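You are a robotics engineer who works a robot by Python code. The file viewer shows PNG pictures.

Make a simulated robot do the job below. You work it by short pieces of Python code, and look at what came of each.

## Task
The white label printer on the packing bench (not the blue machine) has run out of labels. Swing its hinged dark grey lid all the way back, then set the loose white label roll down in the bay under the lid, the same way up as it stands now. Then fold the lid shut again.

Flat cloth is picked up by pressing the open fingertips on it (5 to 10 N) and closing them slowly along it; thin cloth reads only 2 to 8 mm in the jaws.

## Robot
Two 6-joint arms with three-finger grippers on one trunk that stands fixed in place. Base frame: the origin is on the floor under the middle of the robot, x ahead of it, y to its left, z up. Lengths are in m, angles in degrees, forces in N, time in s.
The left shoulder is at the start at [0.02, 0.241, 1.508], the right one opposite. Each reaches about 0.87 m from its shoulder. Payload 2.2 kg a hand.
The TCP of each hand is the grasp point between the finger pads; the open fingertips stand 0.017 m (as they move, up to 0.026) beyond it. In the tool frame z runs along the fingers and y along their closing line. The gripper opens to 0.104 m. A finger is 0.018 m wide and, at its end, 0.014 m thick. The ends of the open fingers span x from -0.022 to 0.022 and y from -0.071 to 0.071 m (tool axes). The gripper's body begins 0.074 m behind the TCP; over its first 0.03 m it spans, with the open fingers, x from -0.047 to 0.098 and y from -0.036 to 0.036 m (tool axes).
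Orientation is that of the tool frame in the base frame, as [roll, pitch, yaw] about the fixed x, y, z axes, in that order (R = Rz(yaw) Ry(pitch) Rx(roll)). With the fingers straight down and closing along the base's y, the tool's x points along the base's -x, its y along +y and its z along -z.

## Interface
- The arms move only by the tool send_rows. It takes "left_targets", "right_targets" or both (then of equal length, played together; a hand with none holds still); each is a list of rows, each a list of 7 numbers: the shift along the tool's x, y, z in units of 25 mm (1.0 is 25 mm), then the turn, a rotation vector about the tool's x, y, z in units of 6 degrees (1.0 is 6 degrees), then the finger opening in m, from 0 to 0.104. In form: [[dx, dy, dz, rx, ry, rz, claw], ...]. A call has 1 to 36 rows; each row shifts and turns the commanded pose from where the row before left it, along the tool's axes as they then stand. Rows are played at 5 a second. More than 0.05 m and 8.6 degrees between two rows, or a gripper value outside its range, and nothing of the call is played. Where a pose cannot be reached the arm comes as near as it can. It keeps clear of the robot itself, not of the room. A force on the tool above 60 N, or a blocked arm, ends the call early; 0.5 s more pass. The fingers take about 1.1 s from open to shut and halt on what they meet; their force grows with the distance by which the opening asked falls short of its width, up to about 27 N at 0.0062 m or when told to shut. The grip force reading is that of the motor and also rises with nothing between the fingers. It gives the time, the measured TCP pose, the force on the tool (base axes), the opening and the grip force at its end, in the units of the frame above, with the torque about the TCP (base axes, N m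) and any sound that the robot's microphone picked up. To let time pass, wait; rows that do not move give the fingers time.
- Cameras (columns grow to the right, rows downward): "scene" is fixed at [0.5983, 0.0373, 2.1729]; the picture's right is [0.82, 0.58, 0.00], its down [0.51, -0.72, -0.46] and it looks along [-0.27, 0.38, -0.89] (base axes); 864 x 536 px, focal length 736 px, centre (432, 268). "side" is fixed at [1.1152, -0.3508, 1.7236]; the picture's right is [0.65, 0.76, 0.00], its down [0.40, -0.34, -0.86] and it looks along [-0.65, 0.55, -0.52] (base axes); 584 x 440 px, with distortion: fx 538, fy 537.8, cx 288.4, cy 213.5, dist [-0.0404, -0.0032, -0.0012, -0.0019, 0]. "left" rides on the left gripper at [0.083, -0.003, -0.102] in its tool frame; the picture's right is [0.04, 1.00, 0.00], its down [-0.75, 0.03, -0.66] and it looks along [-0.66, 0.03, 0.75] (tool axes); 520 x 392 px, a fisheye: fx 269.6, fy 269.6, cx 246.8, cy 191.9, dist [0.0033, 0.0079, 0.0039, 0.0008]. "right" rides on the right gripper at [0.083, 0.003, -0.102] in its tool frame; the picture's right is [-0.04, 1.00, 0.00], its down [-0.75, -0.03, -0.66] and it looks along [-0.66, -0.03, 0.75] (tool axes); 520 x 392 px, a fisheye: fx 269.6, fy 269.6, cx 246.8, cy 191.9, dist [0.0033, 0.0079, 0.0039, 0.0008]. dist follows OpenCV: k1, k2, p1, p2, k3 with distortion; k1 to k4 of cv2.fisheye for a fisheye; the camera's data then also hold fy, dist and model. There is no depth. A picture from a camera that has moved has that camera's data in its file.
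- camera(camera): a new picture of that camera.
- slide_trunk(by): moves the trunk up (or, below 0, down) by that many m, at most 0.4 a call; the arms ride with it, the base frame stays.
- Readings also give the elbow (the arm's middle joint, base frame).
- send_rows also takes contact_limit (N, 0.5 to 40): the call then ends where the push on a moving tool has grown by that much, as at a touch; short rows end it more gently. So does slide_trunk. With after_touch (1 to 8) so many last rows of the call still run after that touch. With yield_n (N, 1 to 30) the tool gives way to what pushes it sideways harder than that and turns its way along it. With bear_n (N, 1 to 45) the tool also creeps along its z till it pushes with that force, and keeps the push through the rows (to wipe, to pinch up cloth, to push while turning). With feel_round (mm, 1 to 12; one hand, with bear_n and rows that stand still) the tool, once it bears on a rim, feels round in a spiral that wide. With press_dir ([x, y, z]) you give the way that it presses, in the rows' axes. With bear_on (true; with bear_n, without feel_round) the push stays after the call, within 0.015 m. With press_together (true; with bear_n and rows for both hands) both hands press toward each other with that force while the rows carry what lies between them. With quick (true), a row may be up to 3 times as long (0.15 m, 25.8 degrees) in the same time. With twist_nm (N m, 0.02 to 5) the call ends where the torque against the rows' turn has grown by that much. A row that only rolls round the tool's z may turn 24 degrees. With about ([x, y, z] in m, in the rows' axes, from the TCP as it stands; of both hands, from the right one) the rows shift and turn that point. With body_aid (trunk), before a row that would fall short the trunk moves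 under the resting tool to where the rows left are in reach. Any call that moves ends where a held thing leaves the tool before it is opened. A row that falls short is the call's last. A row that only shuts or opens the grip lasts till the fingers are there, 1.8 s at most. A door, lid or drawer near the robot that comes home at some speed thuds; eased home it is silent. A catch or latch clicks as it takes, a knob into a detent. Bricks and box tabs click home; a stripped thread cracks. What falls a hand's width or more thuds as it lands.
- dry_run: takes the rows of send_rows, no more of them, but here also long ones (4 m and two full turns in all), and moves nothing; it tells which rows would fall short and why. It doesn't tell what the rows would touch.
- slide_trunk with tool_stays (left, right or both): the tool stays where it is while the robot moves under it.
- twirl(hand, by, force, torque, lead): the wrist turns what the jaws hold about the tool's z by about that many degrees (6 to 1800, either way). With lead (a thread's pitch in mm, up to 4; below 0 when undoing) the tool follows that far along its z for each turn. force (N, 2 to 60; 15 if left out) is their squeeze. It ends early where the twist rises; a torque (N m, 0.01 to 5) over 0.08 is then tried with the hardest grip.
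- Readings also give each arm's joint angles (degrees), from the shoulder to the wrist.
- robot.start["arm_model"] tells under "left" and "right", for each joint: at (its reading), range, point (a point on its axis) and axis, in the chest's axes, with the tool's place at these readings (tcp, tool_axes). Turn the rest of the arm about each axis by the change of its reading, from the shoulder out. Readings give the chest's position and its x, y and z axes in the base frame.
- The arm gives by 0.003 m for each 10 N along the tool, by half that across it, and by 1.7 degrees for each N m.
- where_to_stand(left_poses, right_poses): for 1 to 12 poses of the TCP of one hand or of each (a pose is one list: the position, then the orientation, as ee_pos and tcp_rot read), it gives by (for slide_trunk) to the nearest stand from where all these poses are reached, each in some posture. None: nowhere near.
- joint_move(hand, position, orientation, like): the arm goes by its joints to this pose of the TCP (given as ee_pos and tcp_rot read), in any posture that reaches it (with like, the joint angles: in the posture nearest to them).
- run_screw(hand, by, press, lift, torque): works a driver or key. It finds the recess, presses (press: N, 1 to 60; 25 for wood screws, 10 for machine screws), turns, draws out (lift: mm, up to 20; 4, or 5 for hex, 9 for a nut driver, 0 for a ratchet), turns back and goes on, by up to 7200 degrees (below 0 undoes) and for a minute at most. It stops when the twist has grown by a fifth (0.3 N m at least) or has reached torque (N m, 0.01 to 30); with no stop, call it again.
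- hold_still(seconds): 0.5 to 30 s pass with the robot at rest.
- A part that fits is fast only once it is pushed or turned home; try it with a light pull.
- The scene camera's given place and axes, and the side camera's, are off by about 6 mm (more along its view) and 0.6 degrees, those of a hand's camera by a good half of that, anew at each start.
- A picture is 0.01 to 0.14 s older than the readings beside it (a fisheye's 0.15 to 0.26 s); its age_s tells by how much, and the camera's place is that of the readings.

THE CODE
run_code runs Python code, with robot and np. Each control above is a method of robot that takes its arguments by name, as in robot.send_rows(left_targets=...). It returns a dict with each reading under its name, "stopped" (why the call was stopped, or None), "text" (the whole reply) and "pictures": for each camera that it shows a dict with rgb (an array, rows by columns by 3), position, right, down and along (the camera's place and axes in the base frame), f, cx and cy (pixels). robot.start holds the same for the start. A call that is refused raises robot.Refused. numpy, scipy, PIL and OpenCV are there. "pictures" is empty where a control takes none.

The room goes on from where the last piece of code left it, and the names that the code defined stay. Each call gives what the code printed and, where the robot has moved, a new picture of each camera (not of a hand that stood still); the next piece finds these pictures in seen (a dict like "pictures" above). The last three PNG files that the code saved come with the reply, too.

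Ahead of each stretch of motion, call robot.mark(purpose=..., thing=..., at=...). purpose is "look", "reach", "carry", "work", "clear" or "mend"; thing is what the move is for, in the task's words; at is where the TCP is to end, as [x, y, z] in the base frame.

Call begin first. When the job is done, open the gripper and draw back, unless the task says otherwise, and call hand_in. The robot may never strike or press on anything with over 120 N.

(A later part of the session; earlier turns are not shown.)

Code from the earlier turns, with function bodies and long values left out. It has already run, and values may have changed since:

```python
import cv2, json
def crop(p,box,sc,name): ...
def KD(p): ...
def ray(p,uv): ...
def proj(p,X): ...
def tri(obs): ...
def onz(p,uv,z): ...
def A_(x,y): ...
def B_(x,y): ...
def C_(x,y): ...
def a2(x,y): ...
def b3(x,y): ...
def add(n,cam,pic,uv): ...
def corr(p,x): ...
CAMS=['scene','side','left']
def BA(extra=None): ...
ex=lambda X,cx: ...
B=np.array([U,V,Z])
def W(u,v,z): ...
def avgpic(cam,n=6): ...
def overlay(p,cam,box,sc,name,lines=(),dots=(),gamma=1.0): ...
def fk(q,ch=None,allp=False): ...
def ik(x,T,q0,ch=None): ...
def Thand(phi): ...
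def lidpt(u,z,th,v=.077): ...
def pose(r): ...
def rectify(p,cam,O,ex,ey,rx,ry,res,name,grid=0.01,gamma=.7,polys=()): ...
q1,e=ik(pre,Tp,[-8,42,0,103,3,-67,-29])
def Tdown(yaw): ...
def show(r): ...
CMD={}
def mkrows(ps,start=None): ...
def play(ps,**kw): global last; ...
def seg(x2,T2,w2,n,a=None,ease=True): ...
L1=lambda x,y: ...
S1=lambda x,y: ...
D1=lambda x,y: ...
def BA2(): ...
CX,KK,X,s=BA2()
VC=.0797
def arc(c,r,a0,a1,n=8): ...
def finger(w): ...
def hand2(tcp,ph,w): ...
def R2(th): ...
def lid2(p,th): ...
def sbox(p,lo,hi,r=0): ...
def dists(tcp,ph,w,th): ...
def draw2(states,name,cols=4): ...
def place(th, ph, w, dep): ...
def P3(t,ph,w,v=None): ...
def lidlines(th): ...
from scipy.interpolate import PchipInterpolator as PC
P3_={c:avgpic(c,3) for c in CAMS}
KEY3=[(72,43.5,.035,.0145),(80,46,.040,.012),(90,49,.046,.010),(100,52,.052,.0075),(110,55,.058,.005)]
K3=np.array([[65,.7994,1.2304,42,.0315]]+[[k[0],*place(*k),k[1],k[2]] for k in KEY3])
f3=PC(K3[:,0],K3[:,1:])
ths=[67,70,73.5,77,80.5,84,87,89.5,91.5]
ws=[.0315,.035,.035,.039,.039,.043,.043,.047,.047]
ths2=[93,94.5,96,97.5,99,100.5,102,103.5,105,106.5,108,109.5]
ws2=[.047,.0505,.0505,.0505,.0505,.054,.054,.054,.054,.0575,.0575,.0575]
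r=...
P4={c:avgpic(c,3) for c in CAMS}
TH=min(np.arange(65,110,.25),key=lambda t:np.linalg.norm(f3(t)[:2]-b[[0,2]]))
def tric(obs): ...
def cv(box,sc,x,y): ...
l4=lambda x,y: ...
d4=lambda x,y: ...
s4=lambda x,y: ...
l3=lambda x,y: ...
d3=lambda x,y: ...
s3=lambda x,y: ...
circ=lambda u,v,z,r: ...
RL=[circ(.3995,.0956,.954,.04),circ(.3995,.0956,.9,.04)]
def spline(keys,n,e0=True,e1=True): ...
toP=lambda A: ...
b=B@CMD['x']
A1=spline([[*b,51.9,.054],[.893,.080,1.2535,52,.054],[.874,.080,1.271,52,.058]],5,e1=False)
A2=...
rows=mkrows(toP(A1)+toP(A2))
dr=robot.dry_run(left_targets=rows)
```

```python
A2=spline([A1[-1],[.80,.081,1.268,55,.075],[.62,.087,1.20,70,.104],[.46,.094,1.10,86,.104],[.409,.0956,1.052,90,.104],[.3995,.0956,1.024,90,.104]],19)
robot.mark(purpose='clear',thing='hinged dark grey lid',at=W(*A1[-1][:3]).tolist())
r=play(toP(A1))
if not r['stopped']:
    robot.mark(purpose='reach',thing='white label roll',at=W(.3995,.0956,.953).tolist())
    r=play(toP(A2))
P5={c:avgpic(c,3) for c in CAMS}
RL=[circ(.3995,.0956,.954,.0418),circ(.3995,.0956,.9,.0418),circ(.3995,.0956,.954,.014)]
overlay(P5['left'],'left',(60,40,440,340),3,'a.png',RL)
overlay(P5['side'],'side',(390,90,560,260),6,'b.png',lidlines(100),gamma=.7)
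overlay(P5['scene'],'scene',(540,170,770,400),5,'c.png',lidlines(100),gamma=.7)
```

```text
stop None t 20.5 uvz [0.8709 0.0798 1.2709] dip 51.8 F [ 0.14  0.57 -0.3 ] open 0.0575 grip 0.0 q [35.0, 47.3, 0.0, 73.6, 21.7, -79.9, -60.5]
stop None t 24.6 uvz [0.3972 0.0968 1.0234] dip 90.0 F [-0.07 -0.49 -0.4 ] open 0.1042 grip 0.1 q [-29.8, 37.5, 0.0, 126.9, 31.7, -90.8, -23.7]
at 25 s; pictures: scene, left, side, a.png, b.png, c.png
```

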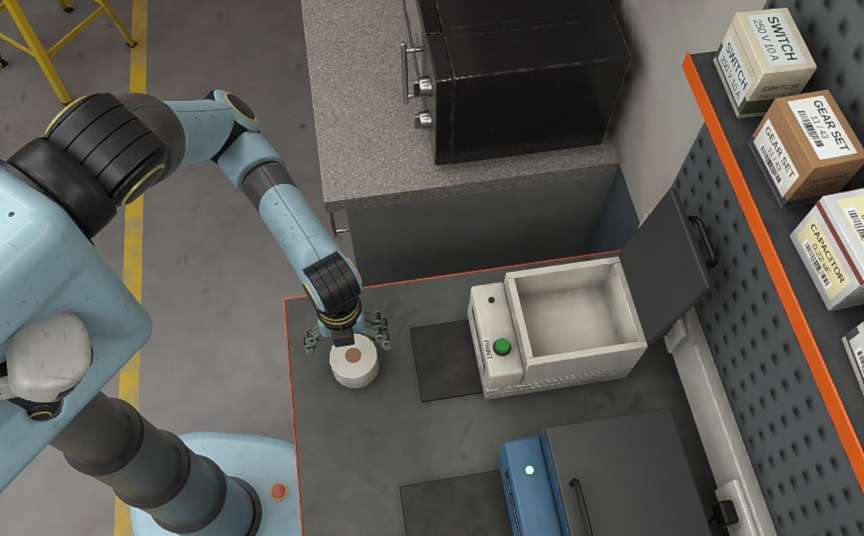

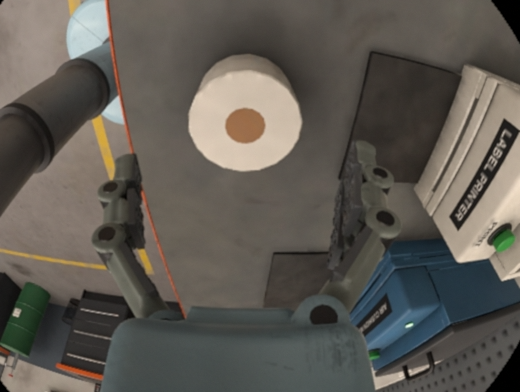

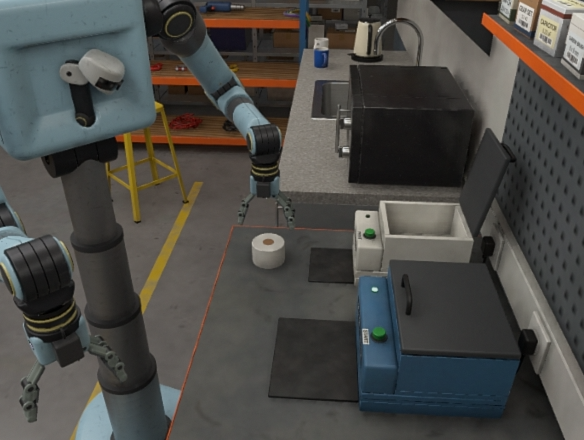

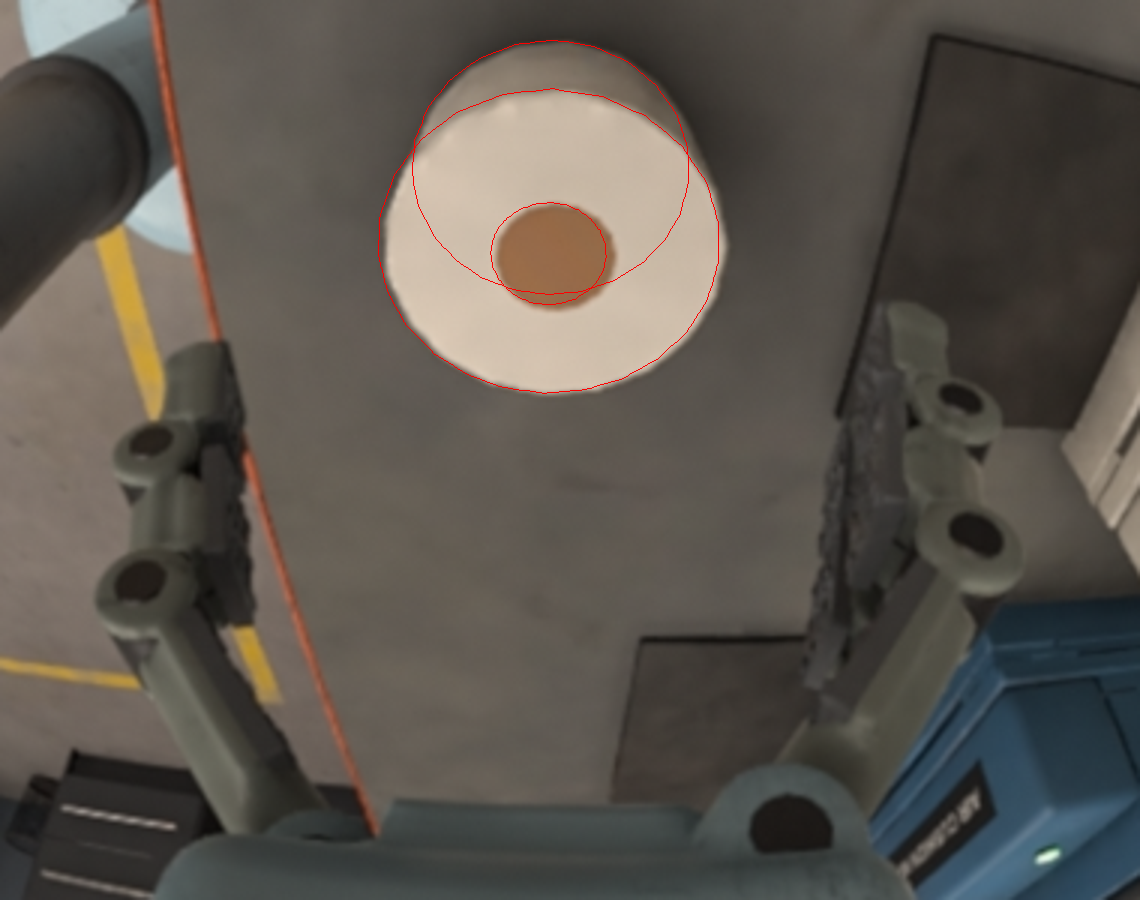

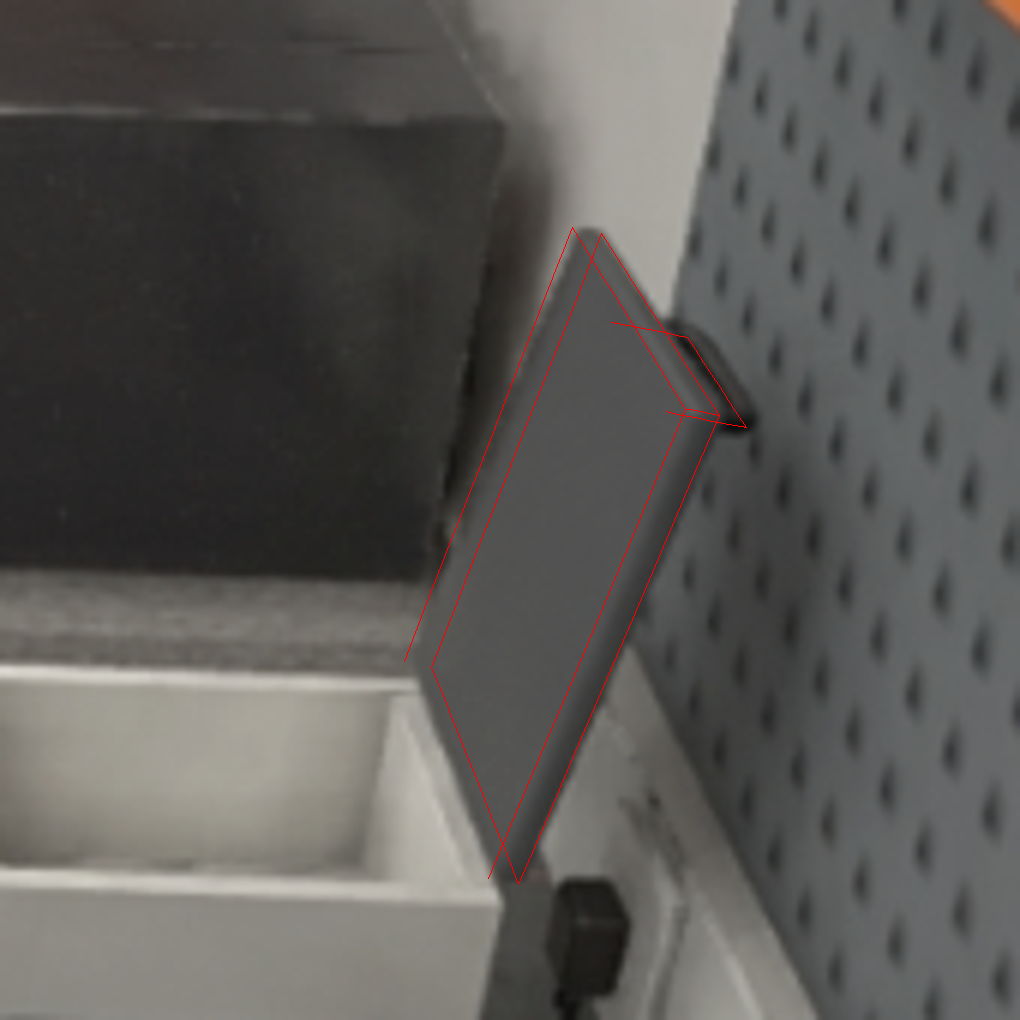

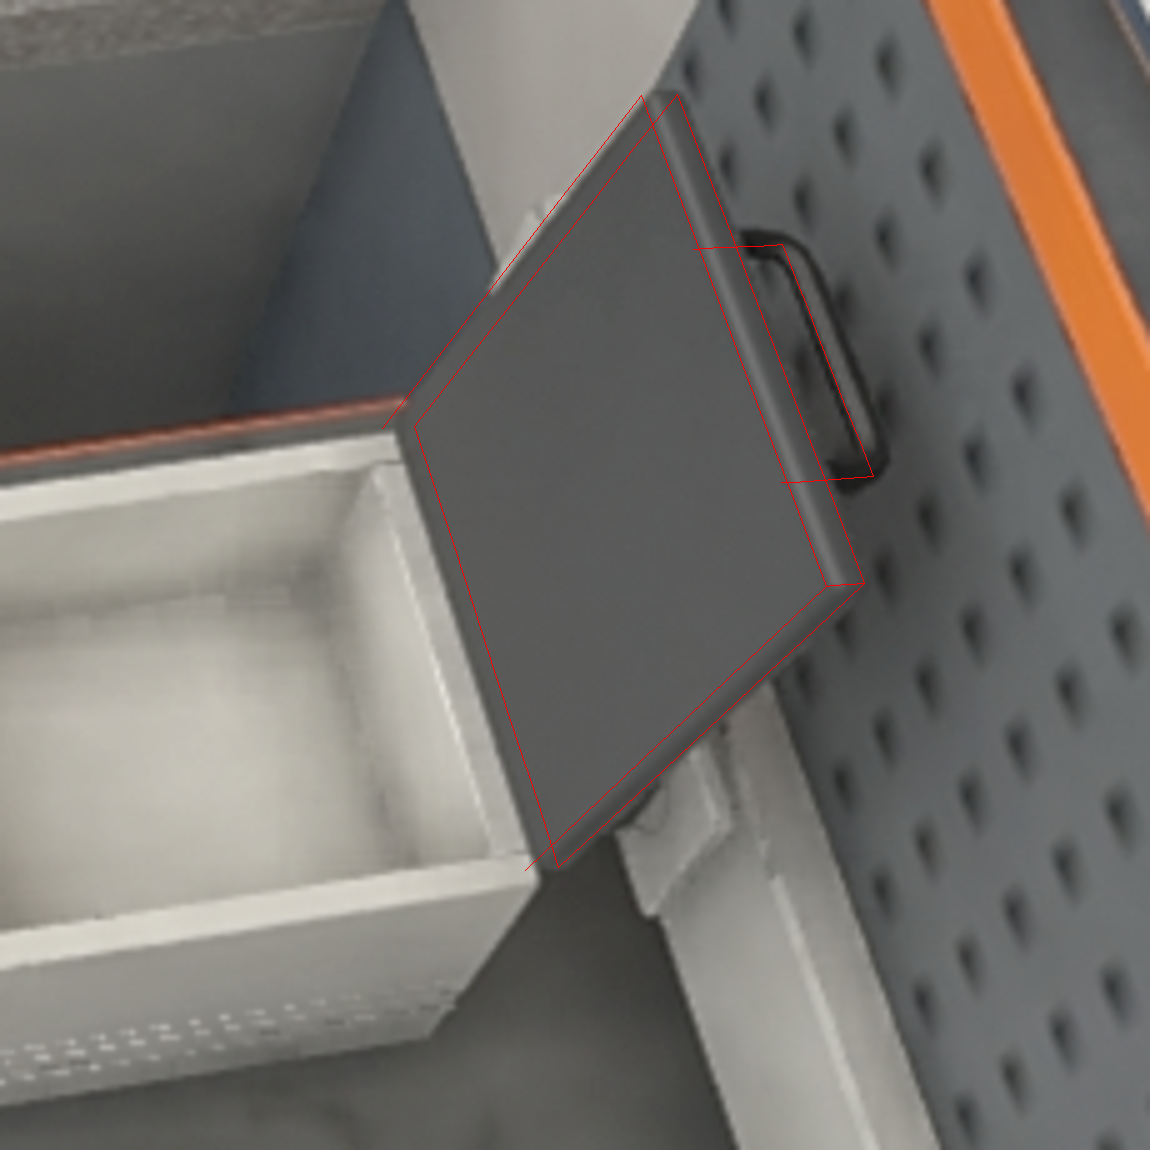

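```python
robot.mark(purpose='reach',thing='white label roll',at=W(.4005,.0954,.951).tolist())
r=robot.slide_trunk(by=-.07);show(r);print(r['right_ee_pos'],r['chest position'])
CMD['x'],CMD['T']=pose(r)
if not r['stopped']:
    g=W(.4005,.0954,.951)
    r=play([(g,Thand(90),.099),(g,Thand(90),.092),(g,Thand(90),.074),(g,Thand(90),.074)])
    crop(robot.camera(camera='side')['pictures']['side'],(220,180,320,280),9,'b.png')
```

```text
stop None t 26.0 uvz [0.3983 0.0974 0.9531] dip 89.9 F [ 0.07  0.64 -0.5 ] open 0.1042 grip 0.0 q [-29.7, 37.5, 0.0, 127.0, 31.7, -90.8, -23.6]
[0.5163, -0.2415, 1.0473] [0.001, 0.0011, 1.4382]
stop None t 27.3 uvz [0.4    0.0933 0.9513] dip 90.0 F [-0.57  0.99 -0.2 ] open 0.0856 grip 24.9 q [-28.9, 36.5, 0.0, 126.1, 31.2, -91.2, -24.5]
at 27 s; pictures: scene, right, left, side, b.png
```

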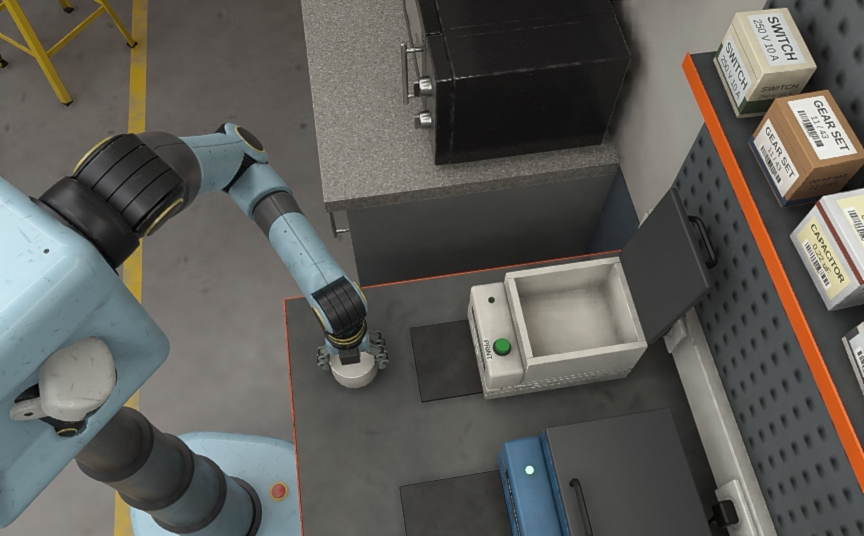

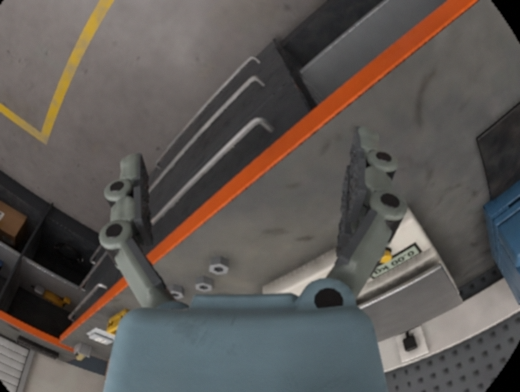

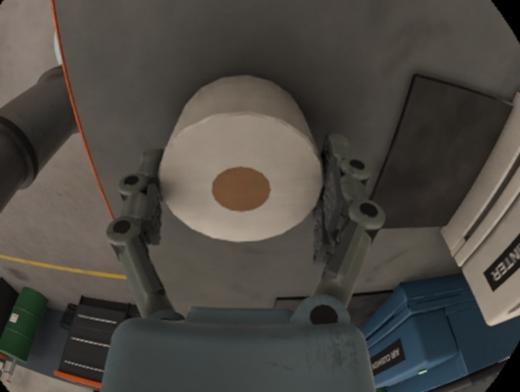

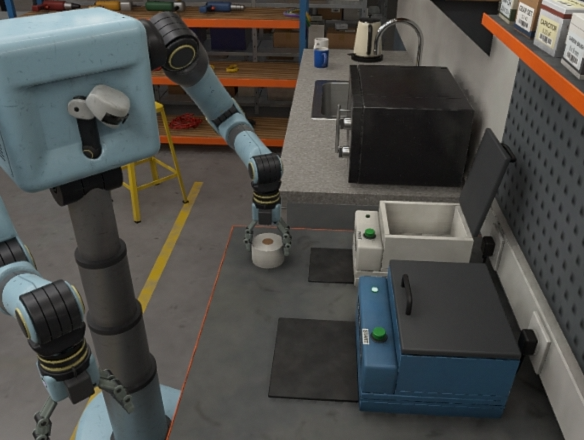

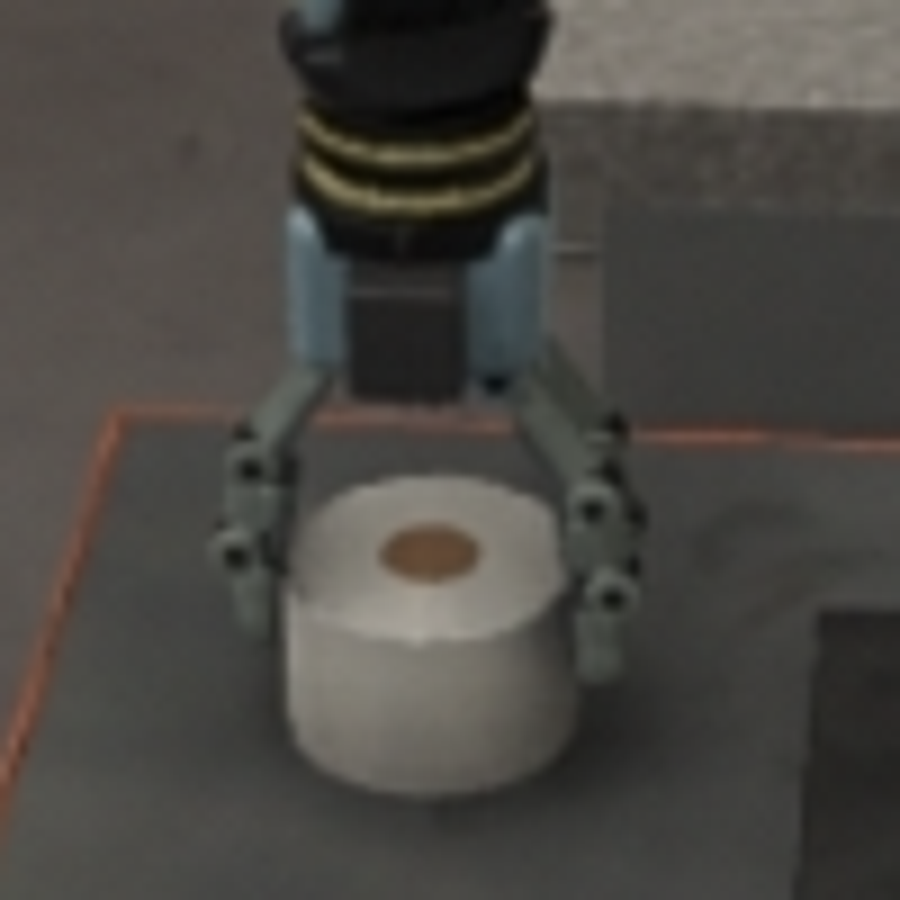

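```python
CH=np.array(last['chest position'])
g=B@CMD['x']
A1=spline([[*g,90,.074],[.402,.095,.972,90,.074],[.411,.093,.995,90,.074]],5,e1=False)
A2=spline([A1[-1],[.475,.082,1.075,90,.074],[.555,.078,1.128,90,.074],[.68,.080,1.147,90,.074],[.76,.082,1.138,90,.074],[.778,.082,1.118,90,.074]],20)
q=last['left_joint angles'];emax=0
for a in np.r_[A1,A2]:
    q,e=ik(W(*a[:3]),Thand(90),q);emax=max(e,emax);print(a[:3],q.round(0),round(e,1))
dr=robot.dry_run(left_targets=mkrows(toP(A1)+toP(A2)));print(dr['text'])
def core(p):
    a=p['rgb'].astype(float);m=(a[...,0]>1.35*a[...,1])&(a[...,0]>1.7*a[...,2])&(a[...,0]>70);m[:100]=0;m[260:]=0;m[:,:190]=0;m[:,300:]=0
    n,l,st,c=cv2.connectedComponentsWithStats(m.astype(np.uint8));i=1+np.argmax(st[1:,4]);return c[i],st[i,4]
c0=core(seen['left']);print(c0)
if 'every row is in reach' in dr['text'] and emax<1:
    robot.mark(purpose='carry',thing='white label roll',at=W(.779,.081,1.011).tolist())
    r=play(toP(A1));pl=r['pictures'].get('left') or robot.camera(camera='left')['pictures']['left'];c1=core(pl);print(c1)
    if not r['stopped'] and np.linalg.norm(c1[0]-c0[0])<4 and r['left_finger_force']>15:
        r=play(toP(A2));print(core(robot.camera(camera='left')['pictures']['left']))
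```

```text
[0.4005 0.0954 0.9544] [-29.  37.   0. 127.  32. -91. -24.] 0.0
[0.4009 0.0953 0.9613] [-29.  39.   0. 128.  33. -92. -23.] 0.0
[0.4019 0.095  0.9712] [-29.  41.   0. 129.  35. -92. -21.] 0.0
[0.4049 0.0943 0.9828] [-29.  43.   0. 130.  37. -92. -19.] 0.0
[0.411 0.093 0.995] [-28.  47.   0. 131.  40. -93. -16.] 0.0
[0.4139 0.0922 0.9999] [-28.  48.   0. 131.  41. -93. -16.] 0.0
[0.4192 0.0909 1.0086] [-27.  50.   0. 132.  43. -93. -14.] 0.0
[0.4273 0.089  1.0207] [-26.  53.   0. 132.  47. -92. -12.] 0.0
[0.4383 0.0868 1.0355] [-24.  58.   0. 132.  51. -92. -10.] 0.0
[0.4524 0.0846 1.0523] [-22.  63.   0. 132.  55. -90.  -9.] 0.0
[0.4696 0.0825 1.07  ] [-20.  68.   0. 131.  60. -89.  -8.] 0.0
[0.4901 0.0808 1.0883] [-17.  72.   0. 128.  65. -87.  -9.] 0.0
[0.5145 0.0792 1.1076] [-13.  74.   0. 125.  70. -88. -11.] 0.0
[0.5419 0.0781 1.1234] [ -7.  72.   0. 121.  71. -93. -16.] 0.0
[0.5711 0.0781 1.1321] [ -1.  68.   0. 115.  69. -98. -21.] 0.0
[0.6022 0.0784 1.1389] [   6.   63.    0.  109.   66. -104.  -27.] 0.0
[0.6339 0.079  1.1439] [  12.   59.    0.  102.   62. -108.  -34.] 0.0
[0.6642 0.0797 1.1466] [  18.   55.    0.   95.   57. -111.  -41.] 0.0
[0.6923 0.0803 1.1468] [  24.   52.    0.   88.   51. -112.  -47.] 0.0
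[0.7191 0.0811 1.1451] [  29.   49.    0.   80.   46. -112.  -53.] 0.0
[0.7414 0.0817 1.1421] [  34.   47.    0.   73.   41. -111.  -58.] 0.0
[0.7577 0.082  1.1386] [  37.   45.    0.   67.   37. -110.  -62.] 0.0
[0.7683 0.082  1.1319] [  39.   44.    0.   63.   35. -108.  -65.] 0.0
[0.7747 0.082  1.1231] [  41.   43.    0.   60.   33. -107.  -66.] 0.0
[0.778 0.082 1.118] [  41.   43.    0.   58.   32. -106.  -67.] 0.0
every row is in reach
(array([240.5567, 188.7829]), np.int32(1852))
stop None t 28.7 uvz [0.4122 0.0921 0.9958] dip 90.0 F [-0.21  0.21 -0.6 ] open 0.0856 grip 25.1 q [-27.8, 46.5, 0.0, 131.4, 39.8, -92.9, -16.4]
(array([240.4572, 190.4679]), np.int32(1870))
stop None t 33.1 uvz [0.779  0.0811 1.1181] dip 90.0 F [ 0.07 -0.35 -2.3 ] open 0.0856 grip 24.7 q [41.3, 43.1, 0.0, 58.5, 32.3, -105.7, -66.9]
(array([240.3895, 190.5368]), np.int32(1859))
at 33 s; pictures: scene, left, side
```

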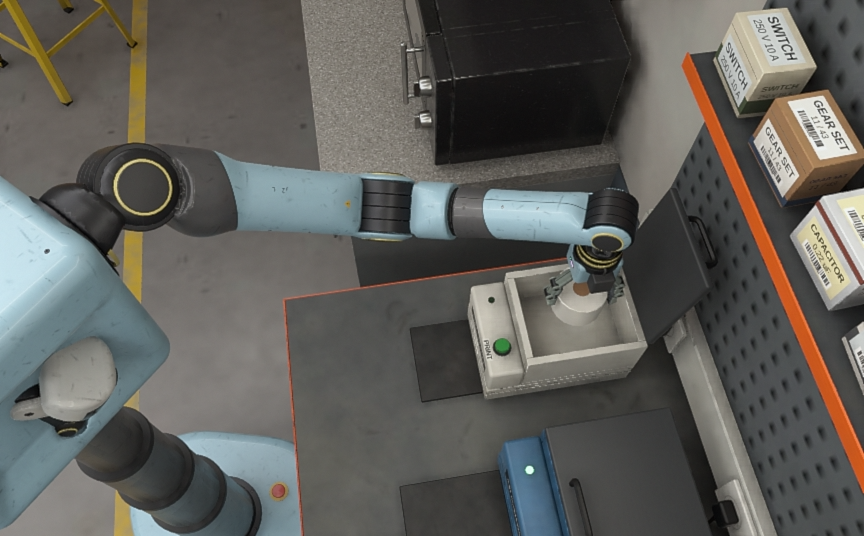

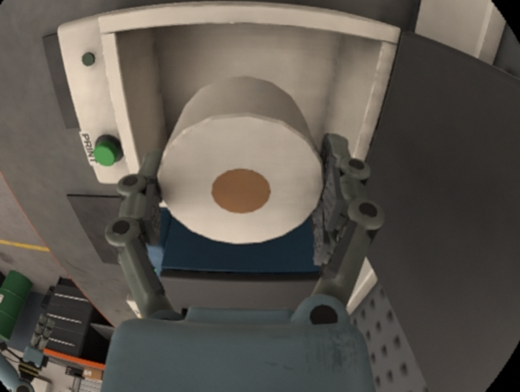

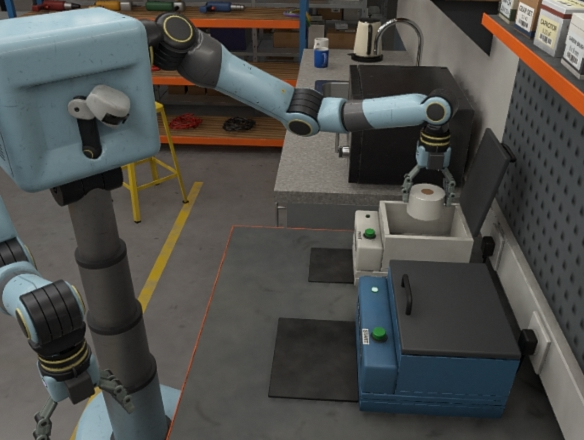

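```python
robot.mark(purpose='carry',thing='white label roll',at=W(.779,.081,1.011).tolist())
r=play(seg(W(.7785,.0815,1.026),Thand(90),.074,8))
if not r['stopped']:
    r=play(seg(W(.7785,.0815,1.0),Thand(90),.074,8,ease=False),contact_limit=4)
print(r['text'])
p=robot.camera(camera='left')['pictures']['left'];print(core(p))
crop(robot.camera(camera='scene')['pictures']['scene'],(480,220,680,400),5,'a.png')
```

```text
stop None t 35.1 uvz [0.7794 0.0793 1.0257] dip 90.0 F [ 0.14  0.   -0.8 ] open 0.0856 grip 25.1 q [39.4, 38.9, 0.0, 46.8, 29.1, -92.6, -70.6]
stop stopped in row 7 (left hand): the force on the tool changed by as much as was asked; the commanded pose now lies on the row's line, as far along as the tool got t 37.0 uvz [0.7779 0.079  1.0109] dip 90.0 F [ 0.07 -0.07 -1.  ] open 0.0861 grip 24.2 q [39.6, 38.1, 0.0, 44.0, 28.4, -90.1, -71.4]
t: 37.0
left_ee_pos: [0.4942, 0.6059, 1.0109]
left_tcp_rot: [180.0, -0.1, 134.9]
left_force: [0.1, 0.0, -1.0]
left_ft_torque: [0.0, -0.03, 0.01]
left_opening: 0.0861
left_finger_force: 24.2
left_joint angles: [39.6, 38.1, 0.0, 44.0, 28.4, -90.1, -71.4]
left_elbow: [0.2149, 0.4526, 1.2505]
right_ee_pos: [0.515, -0.2416, 1.0464]
right_tcp_rot: [180.0, -0.1, -180.0]
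right_force: [-0.7, -0.2, 0.0]
right_ft_torque: [0.0, 0.0, 0.03]
right_opening: 0.1039
right_finger_force: 0.0
right_joint angles: [29.4, 0.1, 0.0, 85.6, 0.0, -114.9, 0.0]
right_elbow: [0.2161, -0.2398, 1.1544]
left joints allow a turn about the tool's z of: [100.0, -240.0]
trunk travel left (down, up): [-0.63, 0.112]
chest position: [0.002, 0.0004, 1.4379]
chest axes: [[1.0, 0.0, -0.003], [0.0, 1.0, -0.0001], [0.003, 0.0001, 1.0]]
stopped in row 7 (left hand): the force on the tool changed by as much as was asked; the commanded pose now lies on the row's line, as far along as the tool got
(array([240.3787, 190.7499]), np.int32(1859))
at 37 s; pictures: scene, left, side, a.png
```

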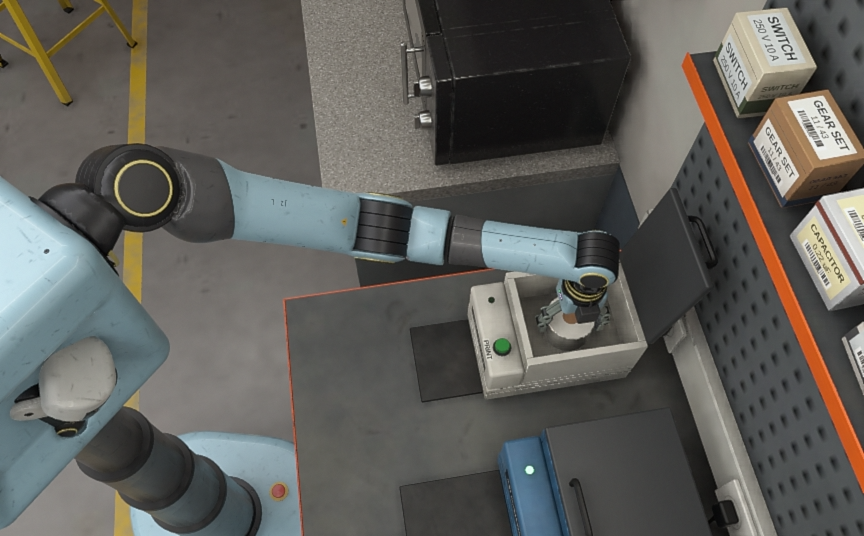

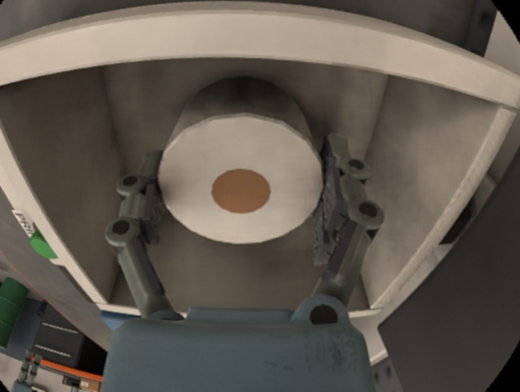

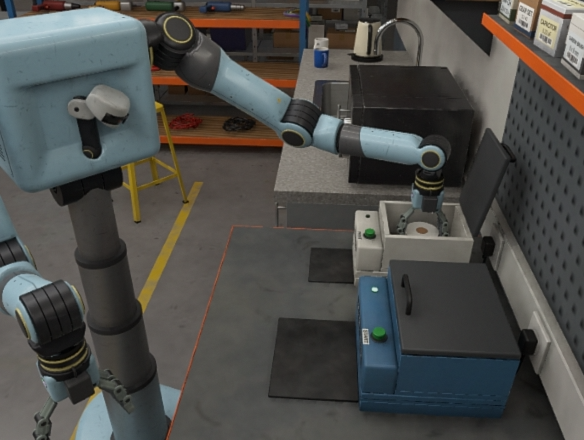

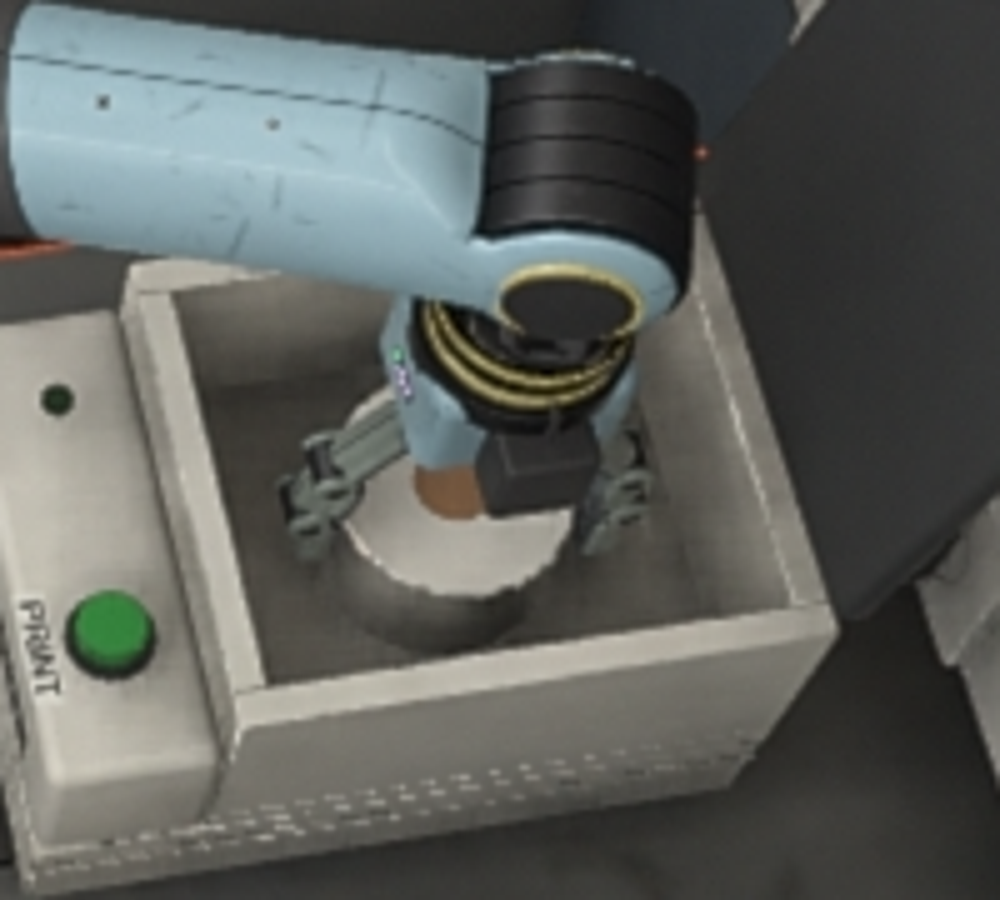

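```python
robot.mark(purpose='clear',thing='white label roll',at=W(.778,.079,1.081).tolist())
r=play([(CMD['x'],CMD['T'],.099)])
assert r['left_opening']>.095
r=robot.slide_trunk(by=.07);show(r);CH=np.array(r['chest position'])
CMD['x'],CMD['T']=pose(r);b=B@CMD['x']
A=spline([[*b,90,.099],[.779,VC,1.13,84,.085],[.792,VC,1.21,66,.06],[.828,VC,1.266,54,.054],[.868,VC,1.275,52,.054],[.8915,VC,1.256,52,.054],[.9025,VC,1.2365,52,.054]],20)
we=lambda w:w+max(0,w-.054)*.35
D=np.array([dists(a[[0,2]],a[3],we(a[4]),100.2) for a in A]);print(np.c_[A,(D*1000).round(1)])
dr=robot.dry_run(left_targets=mkrows(toP(A)));print(dr['text'])
if not r['stopped'] and 'every row is in reach' in dr['text'] and D[:,1].min()>.005 and D.min()>0:
    robot.mark(purpose='reach',thing='hinged dark grey lid',at=W(*A[-1][:3]).tolist())
    r=play(toP(A));b=B@pose(r)[0];print((dists(b[[0,2]],52,.054,100.2)*1000).round(1))
crop(robot.camera(camera='scene')['pictures']['scene'],(480,170,760,410),4,'a.png')
```

```text
stop None t 37.6 uvz [0.7777 0.079  1.0107] dip 90.0 F [ 0.35  0.64 -0.3 ] open 0.0986 grip 0.0 q [39.6, 38.1, 0.0, 44.1, 28.5, -90.2, -71.4]
stop None t 39.0 uvz [0.777  0.0797 1.0807] dip 90.1 F [ 0.64 -0.21 -0.4 ] open 0.0986 grip 0.1 q [39.6, 38.0, 0.0, 43.7, 28.4, -90.0, -71.5]
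[[  0.7771   0.0797   1.0844  89.6786   0.098  141.7     29.2    130.5
   15.4    135.1   ]
 [  0.7772   0.0797   1.0911  89.0365   0.0961 137.9     31.4    132.2
   21.1    136.    ]
 [  0.7775   0.0797   1.1007  87.9908   0.0934 132.8     34.3    134.8
   29.2    137.2   ]
 [  0.778    0.0797   1.113   86.4513   0.0899 127.1     37.9    138.1
   39.6    138.5   ]
 [  0.7789   0.0797   1.1277  84.3461   0.0857 121.7     42.1    142.2
   52.1    139.9   ]
 [  0.7802   0.0797   1.1447  81.3707   0.0802 117.8     46.8    141.1
   66.4    141.4   ]
 [  0.7825   0.0797   1.1636  77.1949   0.0735 113.6     51.8    135.1
   82.1    142.7   ]
 [  0.7859   0.0797   1.1837  72.2749   0.0665 109.      55.9    127.7
   99.1    142.9   ]
 [  0.7904   0.0797   1.2039  67.3675   0.0611 104.6     58.2    120.3
  117.1    141.2   ]
 [  0.797    0.0797   1.2244  62.8763   0.058   96.8     57.4    112.7
  136.     136.2   ]
 [  0.808    0.0797   1.2457  58.3413   0.0556  89.8     52.2    101.5
  155.9    126.6   ]
 [  0.8216   0.0797   1.2618  54.9034   0.0542  83.7     43.4     88.1
  171.3    114.    ]
 [  0.8374   0.0797   1.2695  53.2179   0.054   74.8     33.9     72.8
  178.6     98.5   ]
 [  0.857    0.0797   1.2741  52.2089   0.054   63.7     24.8     53.6
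  182.8     79.    ]
 [  0.8728   0.0797   1.2739  52.       0.054   53.7     19.5     37.9
  182.6     63.2   ]
 [  0.8848   0.0797   1.2641  52.       0.054   38.6     11.7     24.4
  172.8     51.2   ]
 [  0.8929   0.0797   1.2542  52.       0.054   25.9      9.5     14.6
  162.9     43.1   ]
 [  0.898    0.0797   1.2462  52.       0.054   16.4      8.6      8.2
  155.      37.9   ]
 [  0.901    0.0797   1.2401  52.       0.054    9.6      7.2      4.1
  149.      34.9   ]
 [  0.9025   0.0797   1.2365  52.       0.054    5.9      6.2      2.1
  145.5     33.5   ]]
every row is in reach
stop None t 43.5 uvz [0.905  0.081  1.2357] dip 52.1 F [-0.07  0.21  0.3 ] open 0.0546 grip 0.1 q [40.6, 43.4, 0.0, 59.9, 18.0, -71.7, -65.6]
[  3.8   7.6  -0.5 144.9  31. ]
at 43 s; pictures: scene, right, left, side, a.png
```

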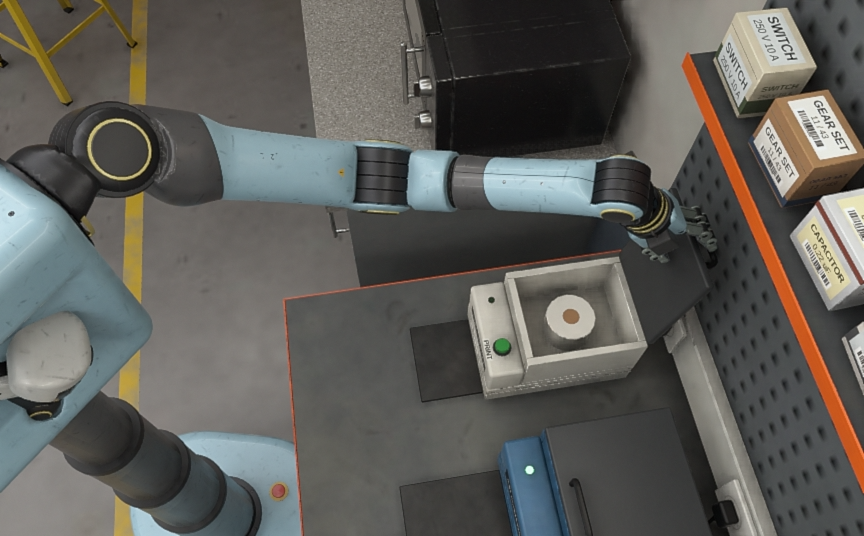

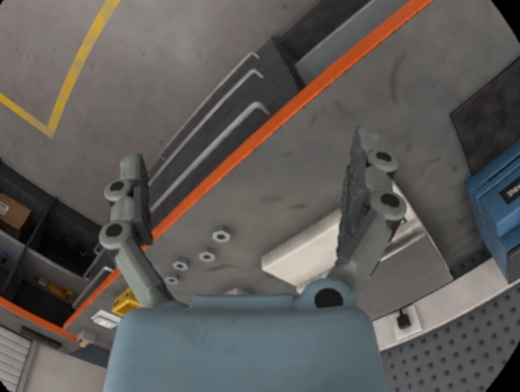

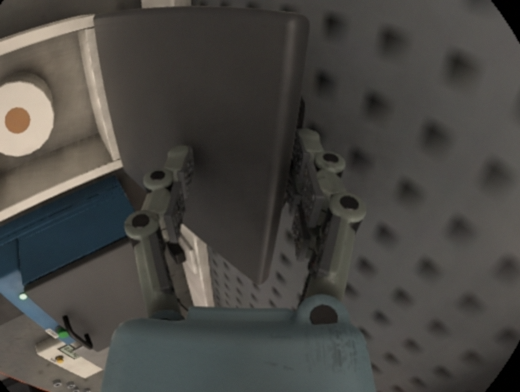

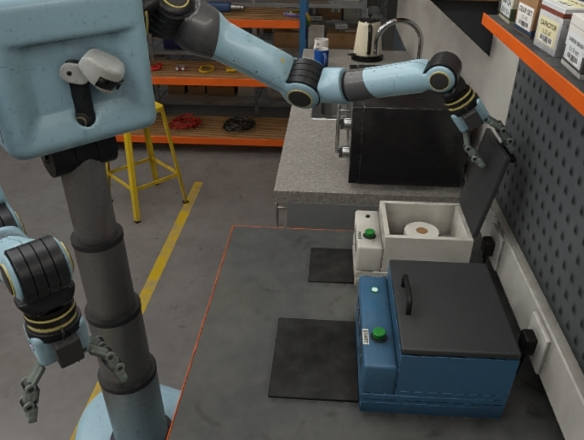

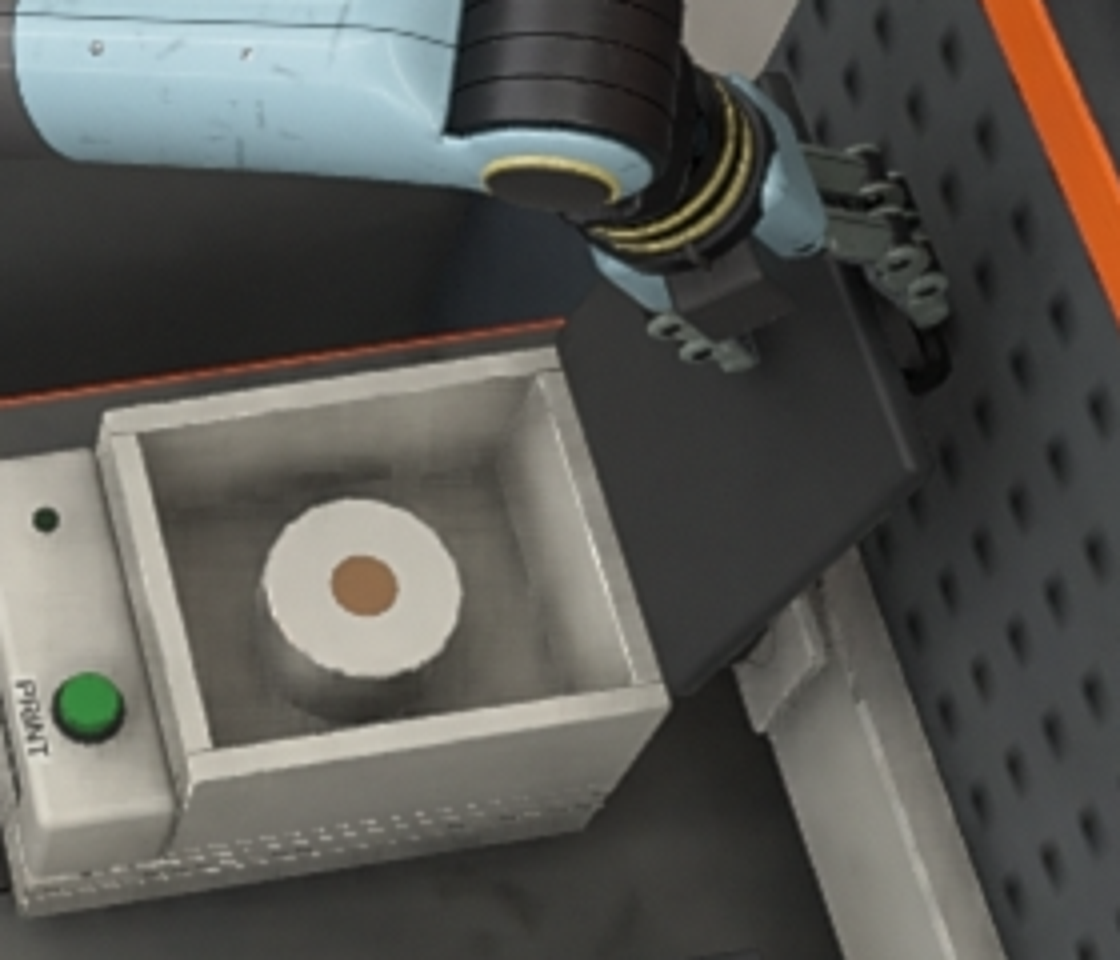

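```python
KEYC=[(25,38,.038,.026),(35,38.5,.035,.028),(45,39,.030,.028),(55,40,.0265,.024),(65,42,.029,.017),(72,43.5,.033,.0145),(80,46,.039,.012),(90,49,.046,.0105)]
b=B@CMD['x']
KC=np.array([[15,.6805,1.117,38,.038]]+[[k[0],*place(*k),k[1],k[2]] for k in KEYC]+[[99.5,b[0],b[2],52,.054]])
fc=PC(KC[:,0],KC[:,1:])
ths=[98.5,96.5,94,91,88,84.5,81,77,73,69,65,61,57,53,49,45,41,37,33,29,25,21.5,18.5,16.3,15]
ws=[.054,.0505,.0505,.047,.0435,.0435,.040,.0365,.033,.033,.0295,.026,.026,.026,.026,.030,.030,.034,.034,.038,.038,.038,.038,.038,.038]
for th,w in zip(ths,ws): a=fc(th);print(th,a,(dists(a[:2],a[2],w,th)*1000).round(1))
PS=[P3(fc(th)[:2],fc(th)[2],w) for th,w in zip(ths,ws)]
robot.mark(purpose='work',thing='hinged dark grey lid',at=W(.664,VC,1.068).tolist())
r=play(PS[:11])
p6=robot.camera(camera='left')['pictures']['left'];overlay(p6,'left',(60,0,410,300),2.5,'c.png',lidlines(65),gamma=.7)
if not r['stopped'] and np.linalg.norm(r['left_force'])<4 and r['left_finger_force']<2:
    r=play(PS[11:])
print(r['text'])
P6={c:avgpic(c,2) for c in CAMS}
overlay(P6['left'],'left',(110,0,410,280),3.5,'a.png',lidlines(15),gamma=.7)
overlay(P6['side'],'side',(330,140,500,260),7,'b.png',lidlines(15),gamma=.7)
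```

```text
98.5 [ 0.8996  1.2375 51.6773  0.0531] [  4.    8.3   0.6 146.2  36.5]
96.5 [ 0.8936  1.2393 51.0366  0.0513] [  3.9   8.   -0.  148.7  43.7]
94 [ 0.8861  1.2412 50.2449  0.0492] [  4.    9.3   0.7 150.4  51.3]
91 [ 0.8768  1.2429 49.3086  0.0468] [  3.8   9.4   0.2 152.9  61.8]
88 [ 0.8674  1.2438 48.3921  0.0445] [  3.5   9.1  -0.3 154.7  72.5]
84.5 [ 0.8562  1.2446 47.35    0.0421] [  3.5  10.5   0.8 155.3  83.9]
81 [ 0.8448  1.245  46.3044  0.0397] [  3.8  10.5   0.4 156.7  96.6]
77 [ 0.8319  1.2442 45.028   0.0367] [  3.6  10.5  -0.1 156.9 110.8]
73 [ 0.819   1.2414 43.7678  0.0337] [  2.9   9.7  -0.4 155.2 125. ]
69 [ 0.8063  1.2381 42.8139  0.0311] [  2.4  10.5   0.6 151.8 137.7]
65 [ 0.7942  1.2334 42.      0.029 ] [  1.7   9.8  -0.  148.3 151. ]
61 [ 0.7835  1.2271 41.1255  0.0276] [  1.1   9.4  -1.3 143.3 163. ]
57 [ 0.7735  1.2194 40.3123  0.0266] [  0.1  10.1  -0.8 135.6 173. ]
53 [ 0.7634  1.2115 39.7467  0.0267] [  0.2  10.9   0.1 127.7 183.1]
49 [ 0.7535  1.2032 39.32    0.0282] [  0.9  11.5   1.3 119.4 193.1]
45 [ 0.7435  1.1945 39.      0.03  ] [ -0.1  13.2   4.6 109.2 201.8]
41 [ 0.7334  1.1855 38.776   0.032 ] [  0.9  11.6   6.3 100.2 212. ]
37 [ 0.7233  1.1761 38.5947  0.0341] [  0.1  12.   10.   89.3 220.8]
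33 [ 0.7139  1.1665 38.384   0.0358] [  0.8  10.7  11.1  79.7 230.3]
29 [ 0.7049  1.1567 38.128   0.0373] [ -0.5  11.8  12.3  68.4 238.2]
25 [ 0.6968  1.1463 38.      0.038 ] [ -0.2  11.   11.8  58.  246.3]
21.5 [ 0.6905  1.1366 38.      0.038 ] [  0.3  10.2  11.7  48.3 252.5]
18.5 [ 0.6856  1.1278 38.      0.038 ] [  0.7   9.5  11.8  39.4 257.4]
16.3 [ 0.6823  1.1211 38.      0.038 ] [  1.1   8.8  12.   32.7 260.7]
15 [ 0.6805  1.117  38.      0.038 ] [  1.3   8.4  12.2  28.7 262.5]
stop None t 46.2 uvz [0.7947 0.0805 1.2335] dip 41.7 F [-0.71  0.28  1.1 ] open 0.0293 grip 1.0 q [8.5, 54.9, 0.0, 98.8, 18.2, -73.1, -35.9]
stop None t 49.2 uvz [0.6823 0.0812 1.1174] dip 37.7 F [-1.34  0.49 -0.1 ] open 0.0379 grip 0.1 q [-13.1, 43.5, 0.0, 110.6, -5.1, -67.2, -21.2]
t: 49.2
left_ee_pos: [0.425, 0.5399, 1.1174]
left_tcp_rot: [127.7, 0.5, 135.3]
left_force: [-1.3, -0.6, -0.1]
left_ft_torque: [0.04, -0.04, -0.05]
left_opening: 0.0379
left_finger_force: 0.1
left_joint angles: [-13.1, 43.5, 0.0, 110.6, -5.1, -67.2, -21.2]
left_elbow: [-0.0057, 0.4786, 1.2604]
right_ee_pos: [0.5154, -0.2427, 1.1169]
right_tcp_rot: [180.0, -0.1, -180.0]
right_force: [0.5, 0.8, -0.5]
right_ft_torque: [-0.04, -0.03, -0.02]
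right_opening: 0.1039
right_finger_force: 0.0
right_joint angles: [29.4, 0.1, 0.0, 85.4, 0.1, -114.8, 0.0]
right_elbow: [0.2154, -0.2426, 1.2217]
left joints allow a turn about the tool's z of: [150.0, -190.0]
trunk travel left (down, up): [-0.7, 0.042]
chest position: [0.0004, 0.0003, 1.508]
chest axes: [[1.0, 0.0, -0.0006], [0.0, 1.0, 0.0001], [0.0006, -0.0001, 1.0]]
at 49 s; pictures: scene, left, side, c.png, a.png, b.png
```

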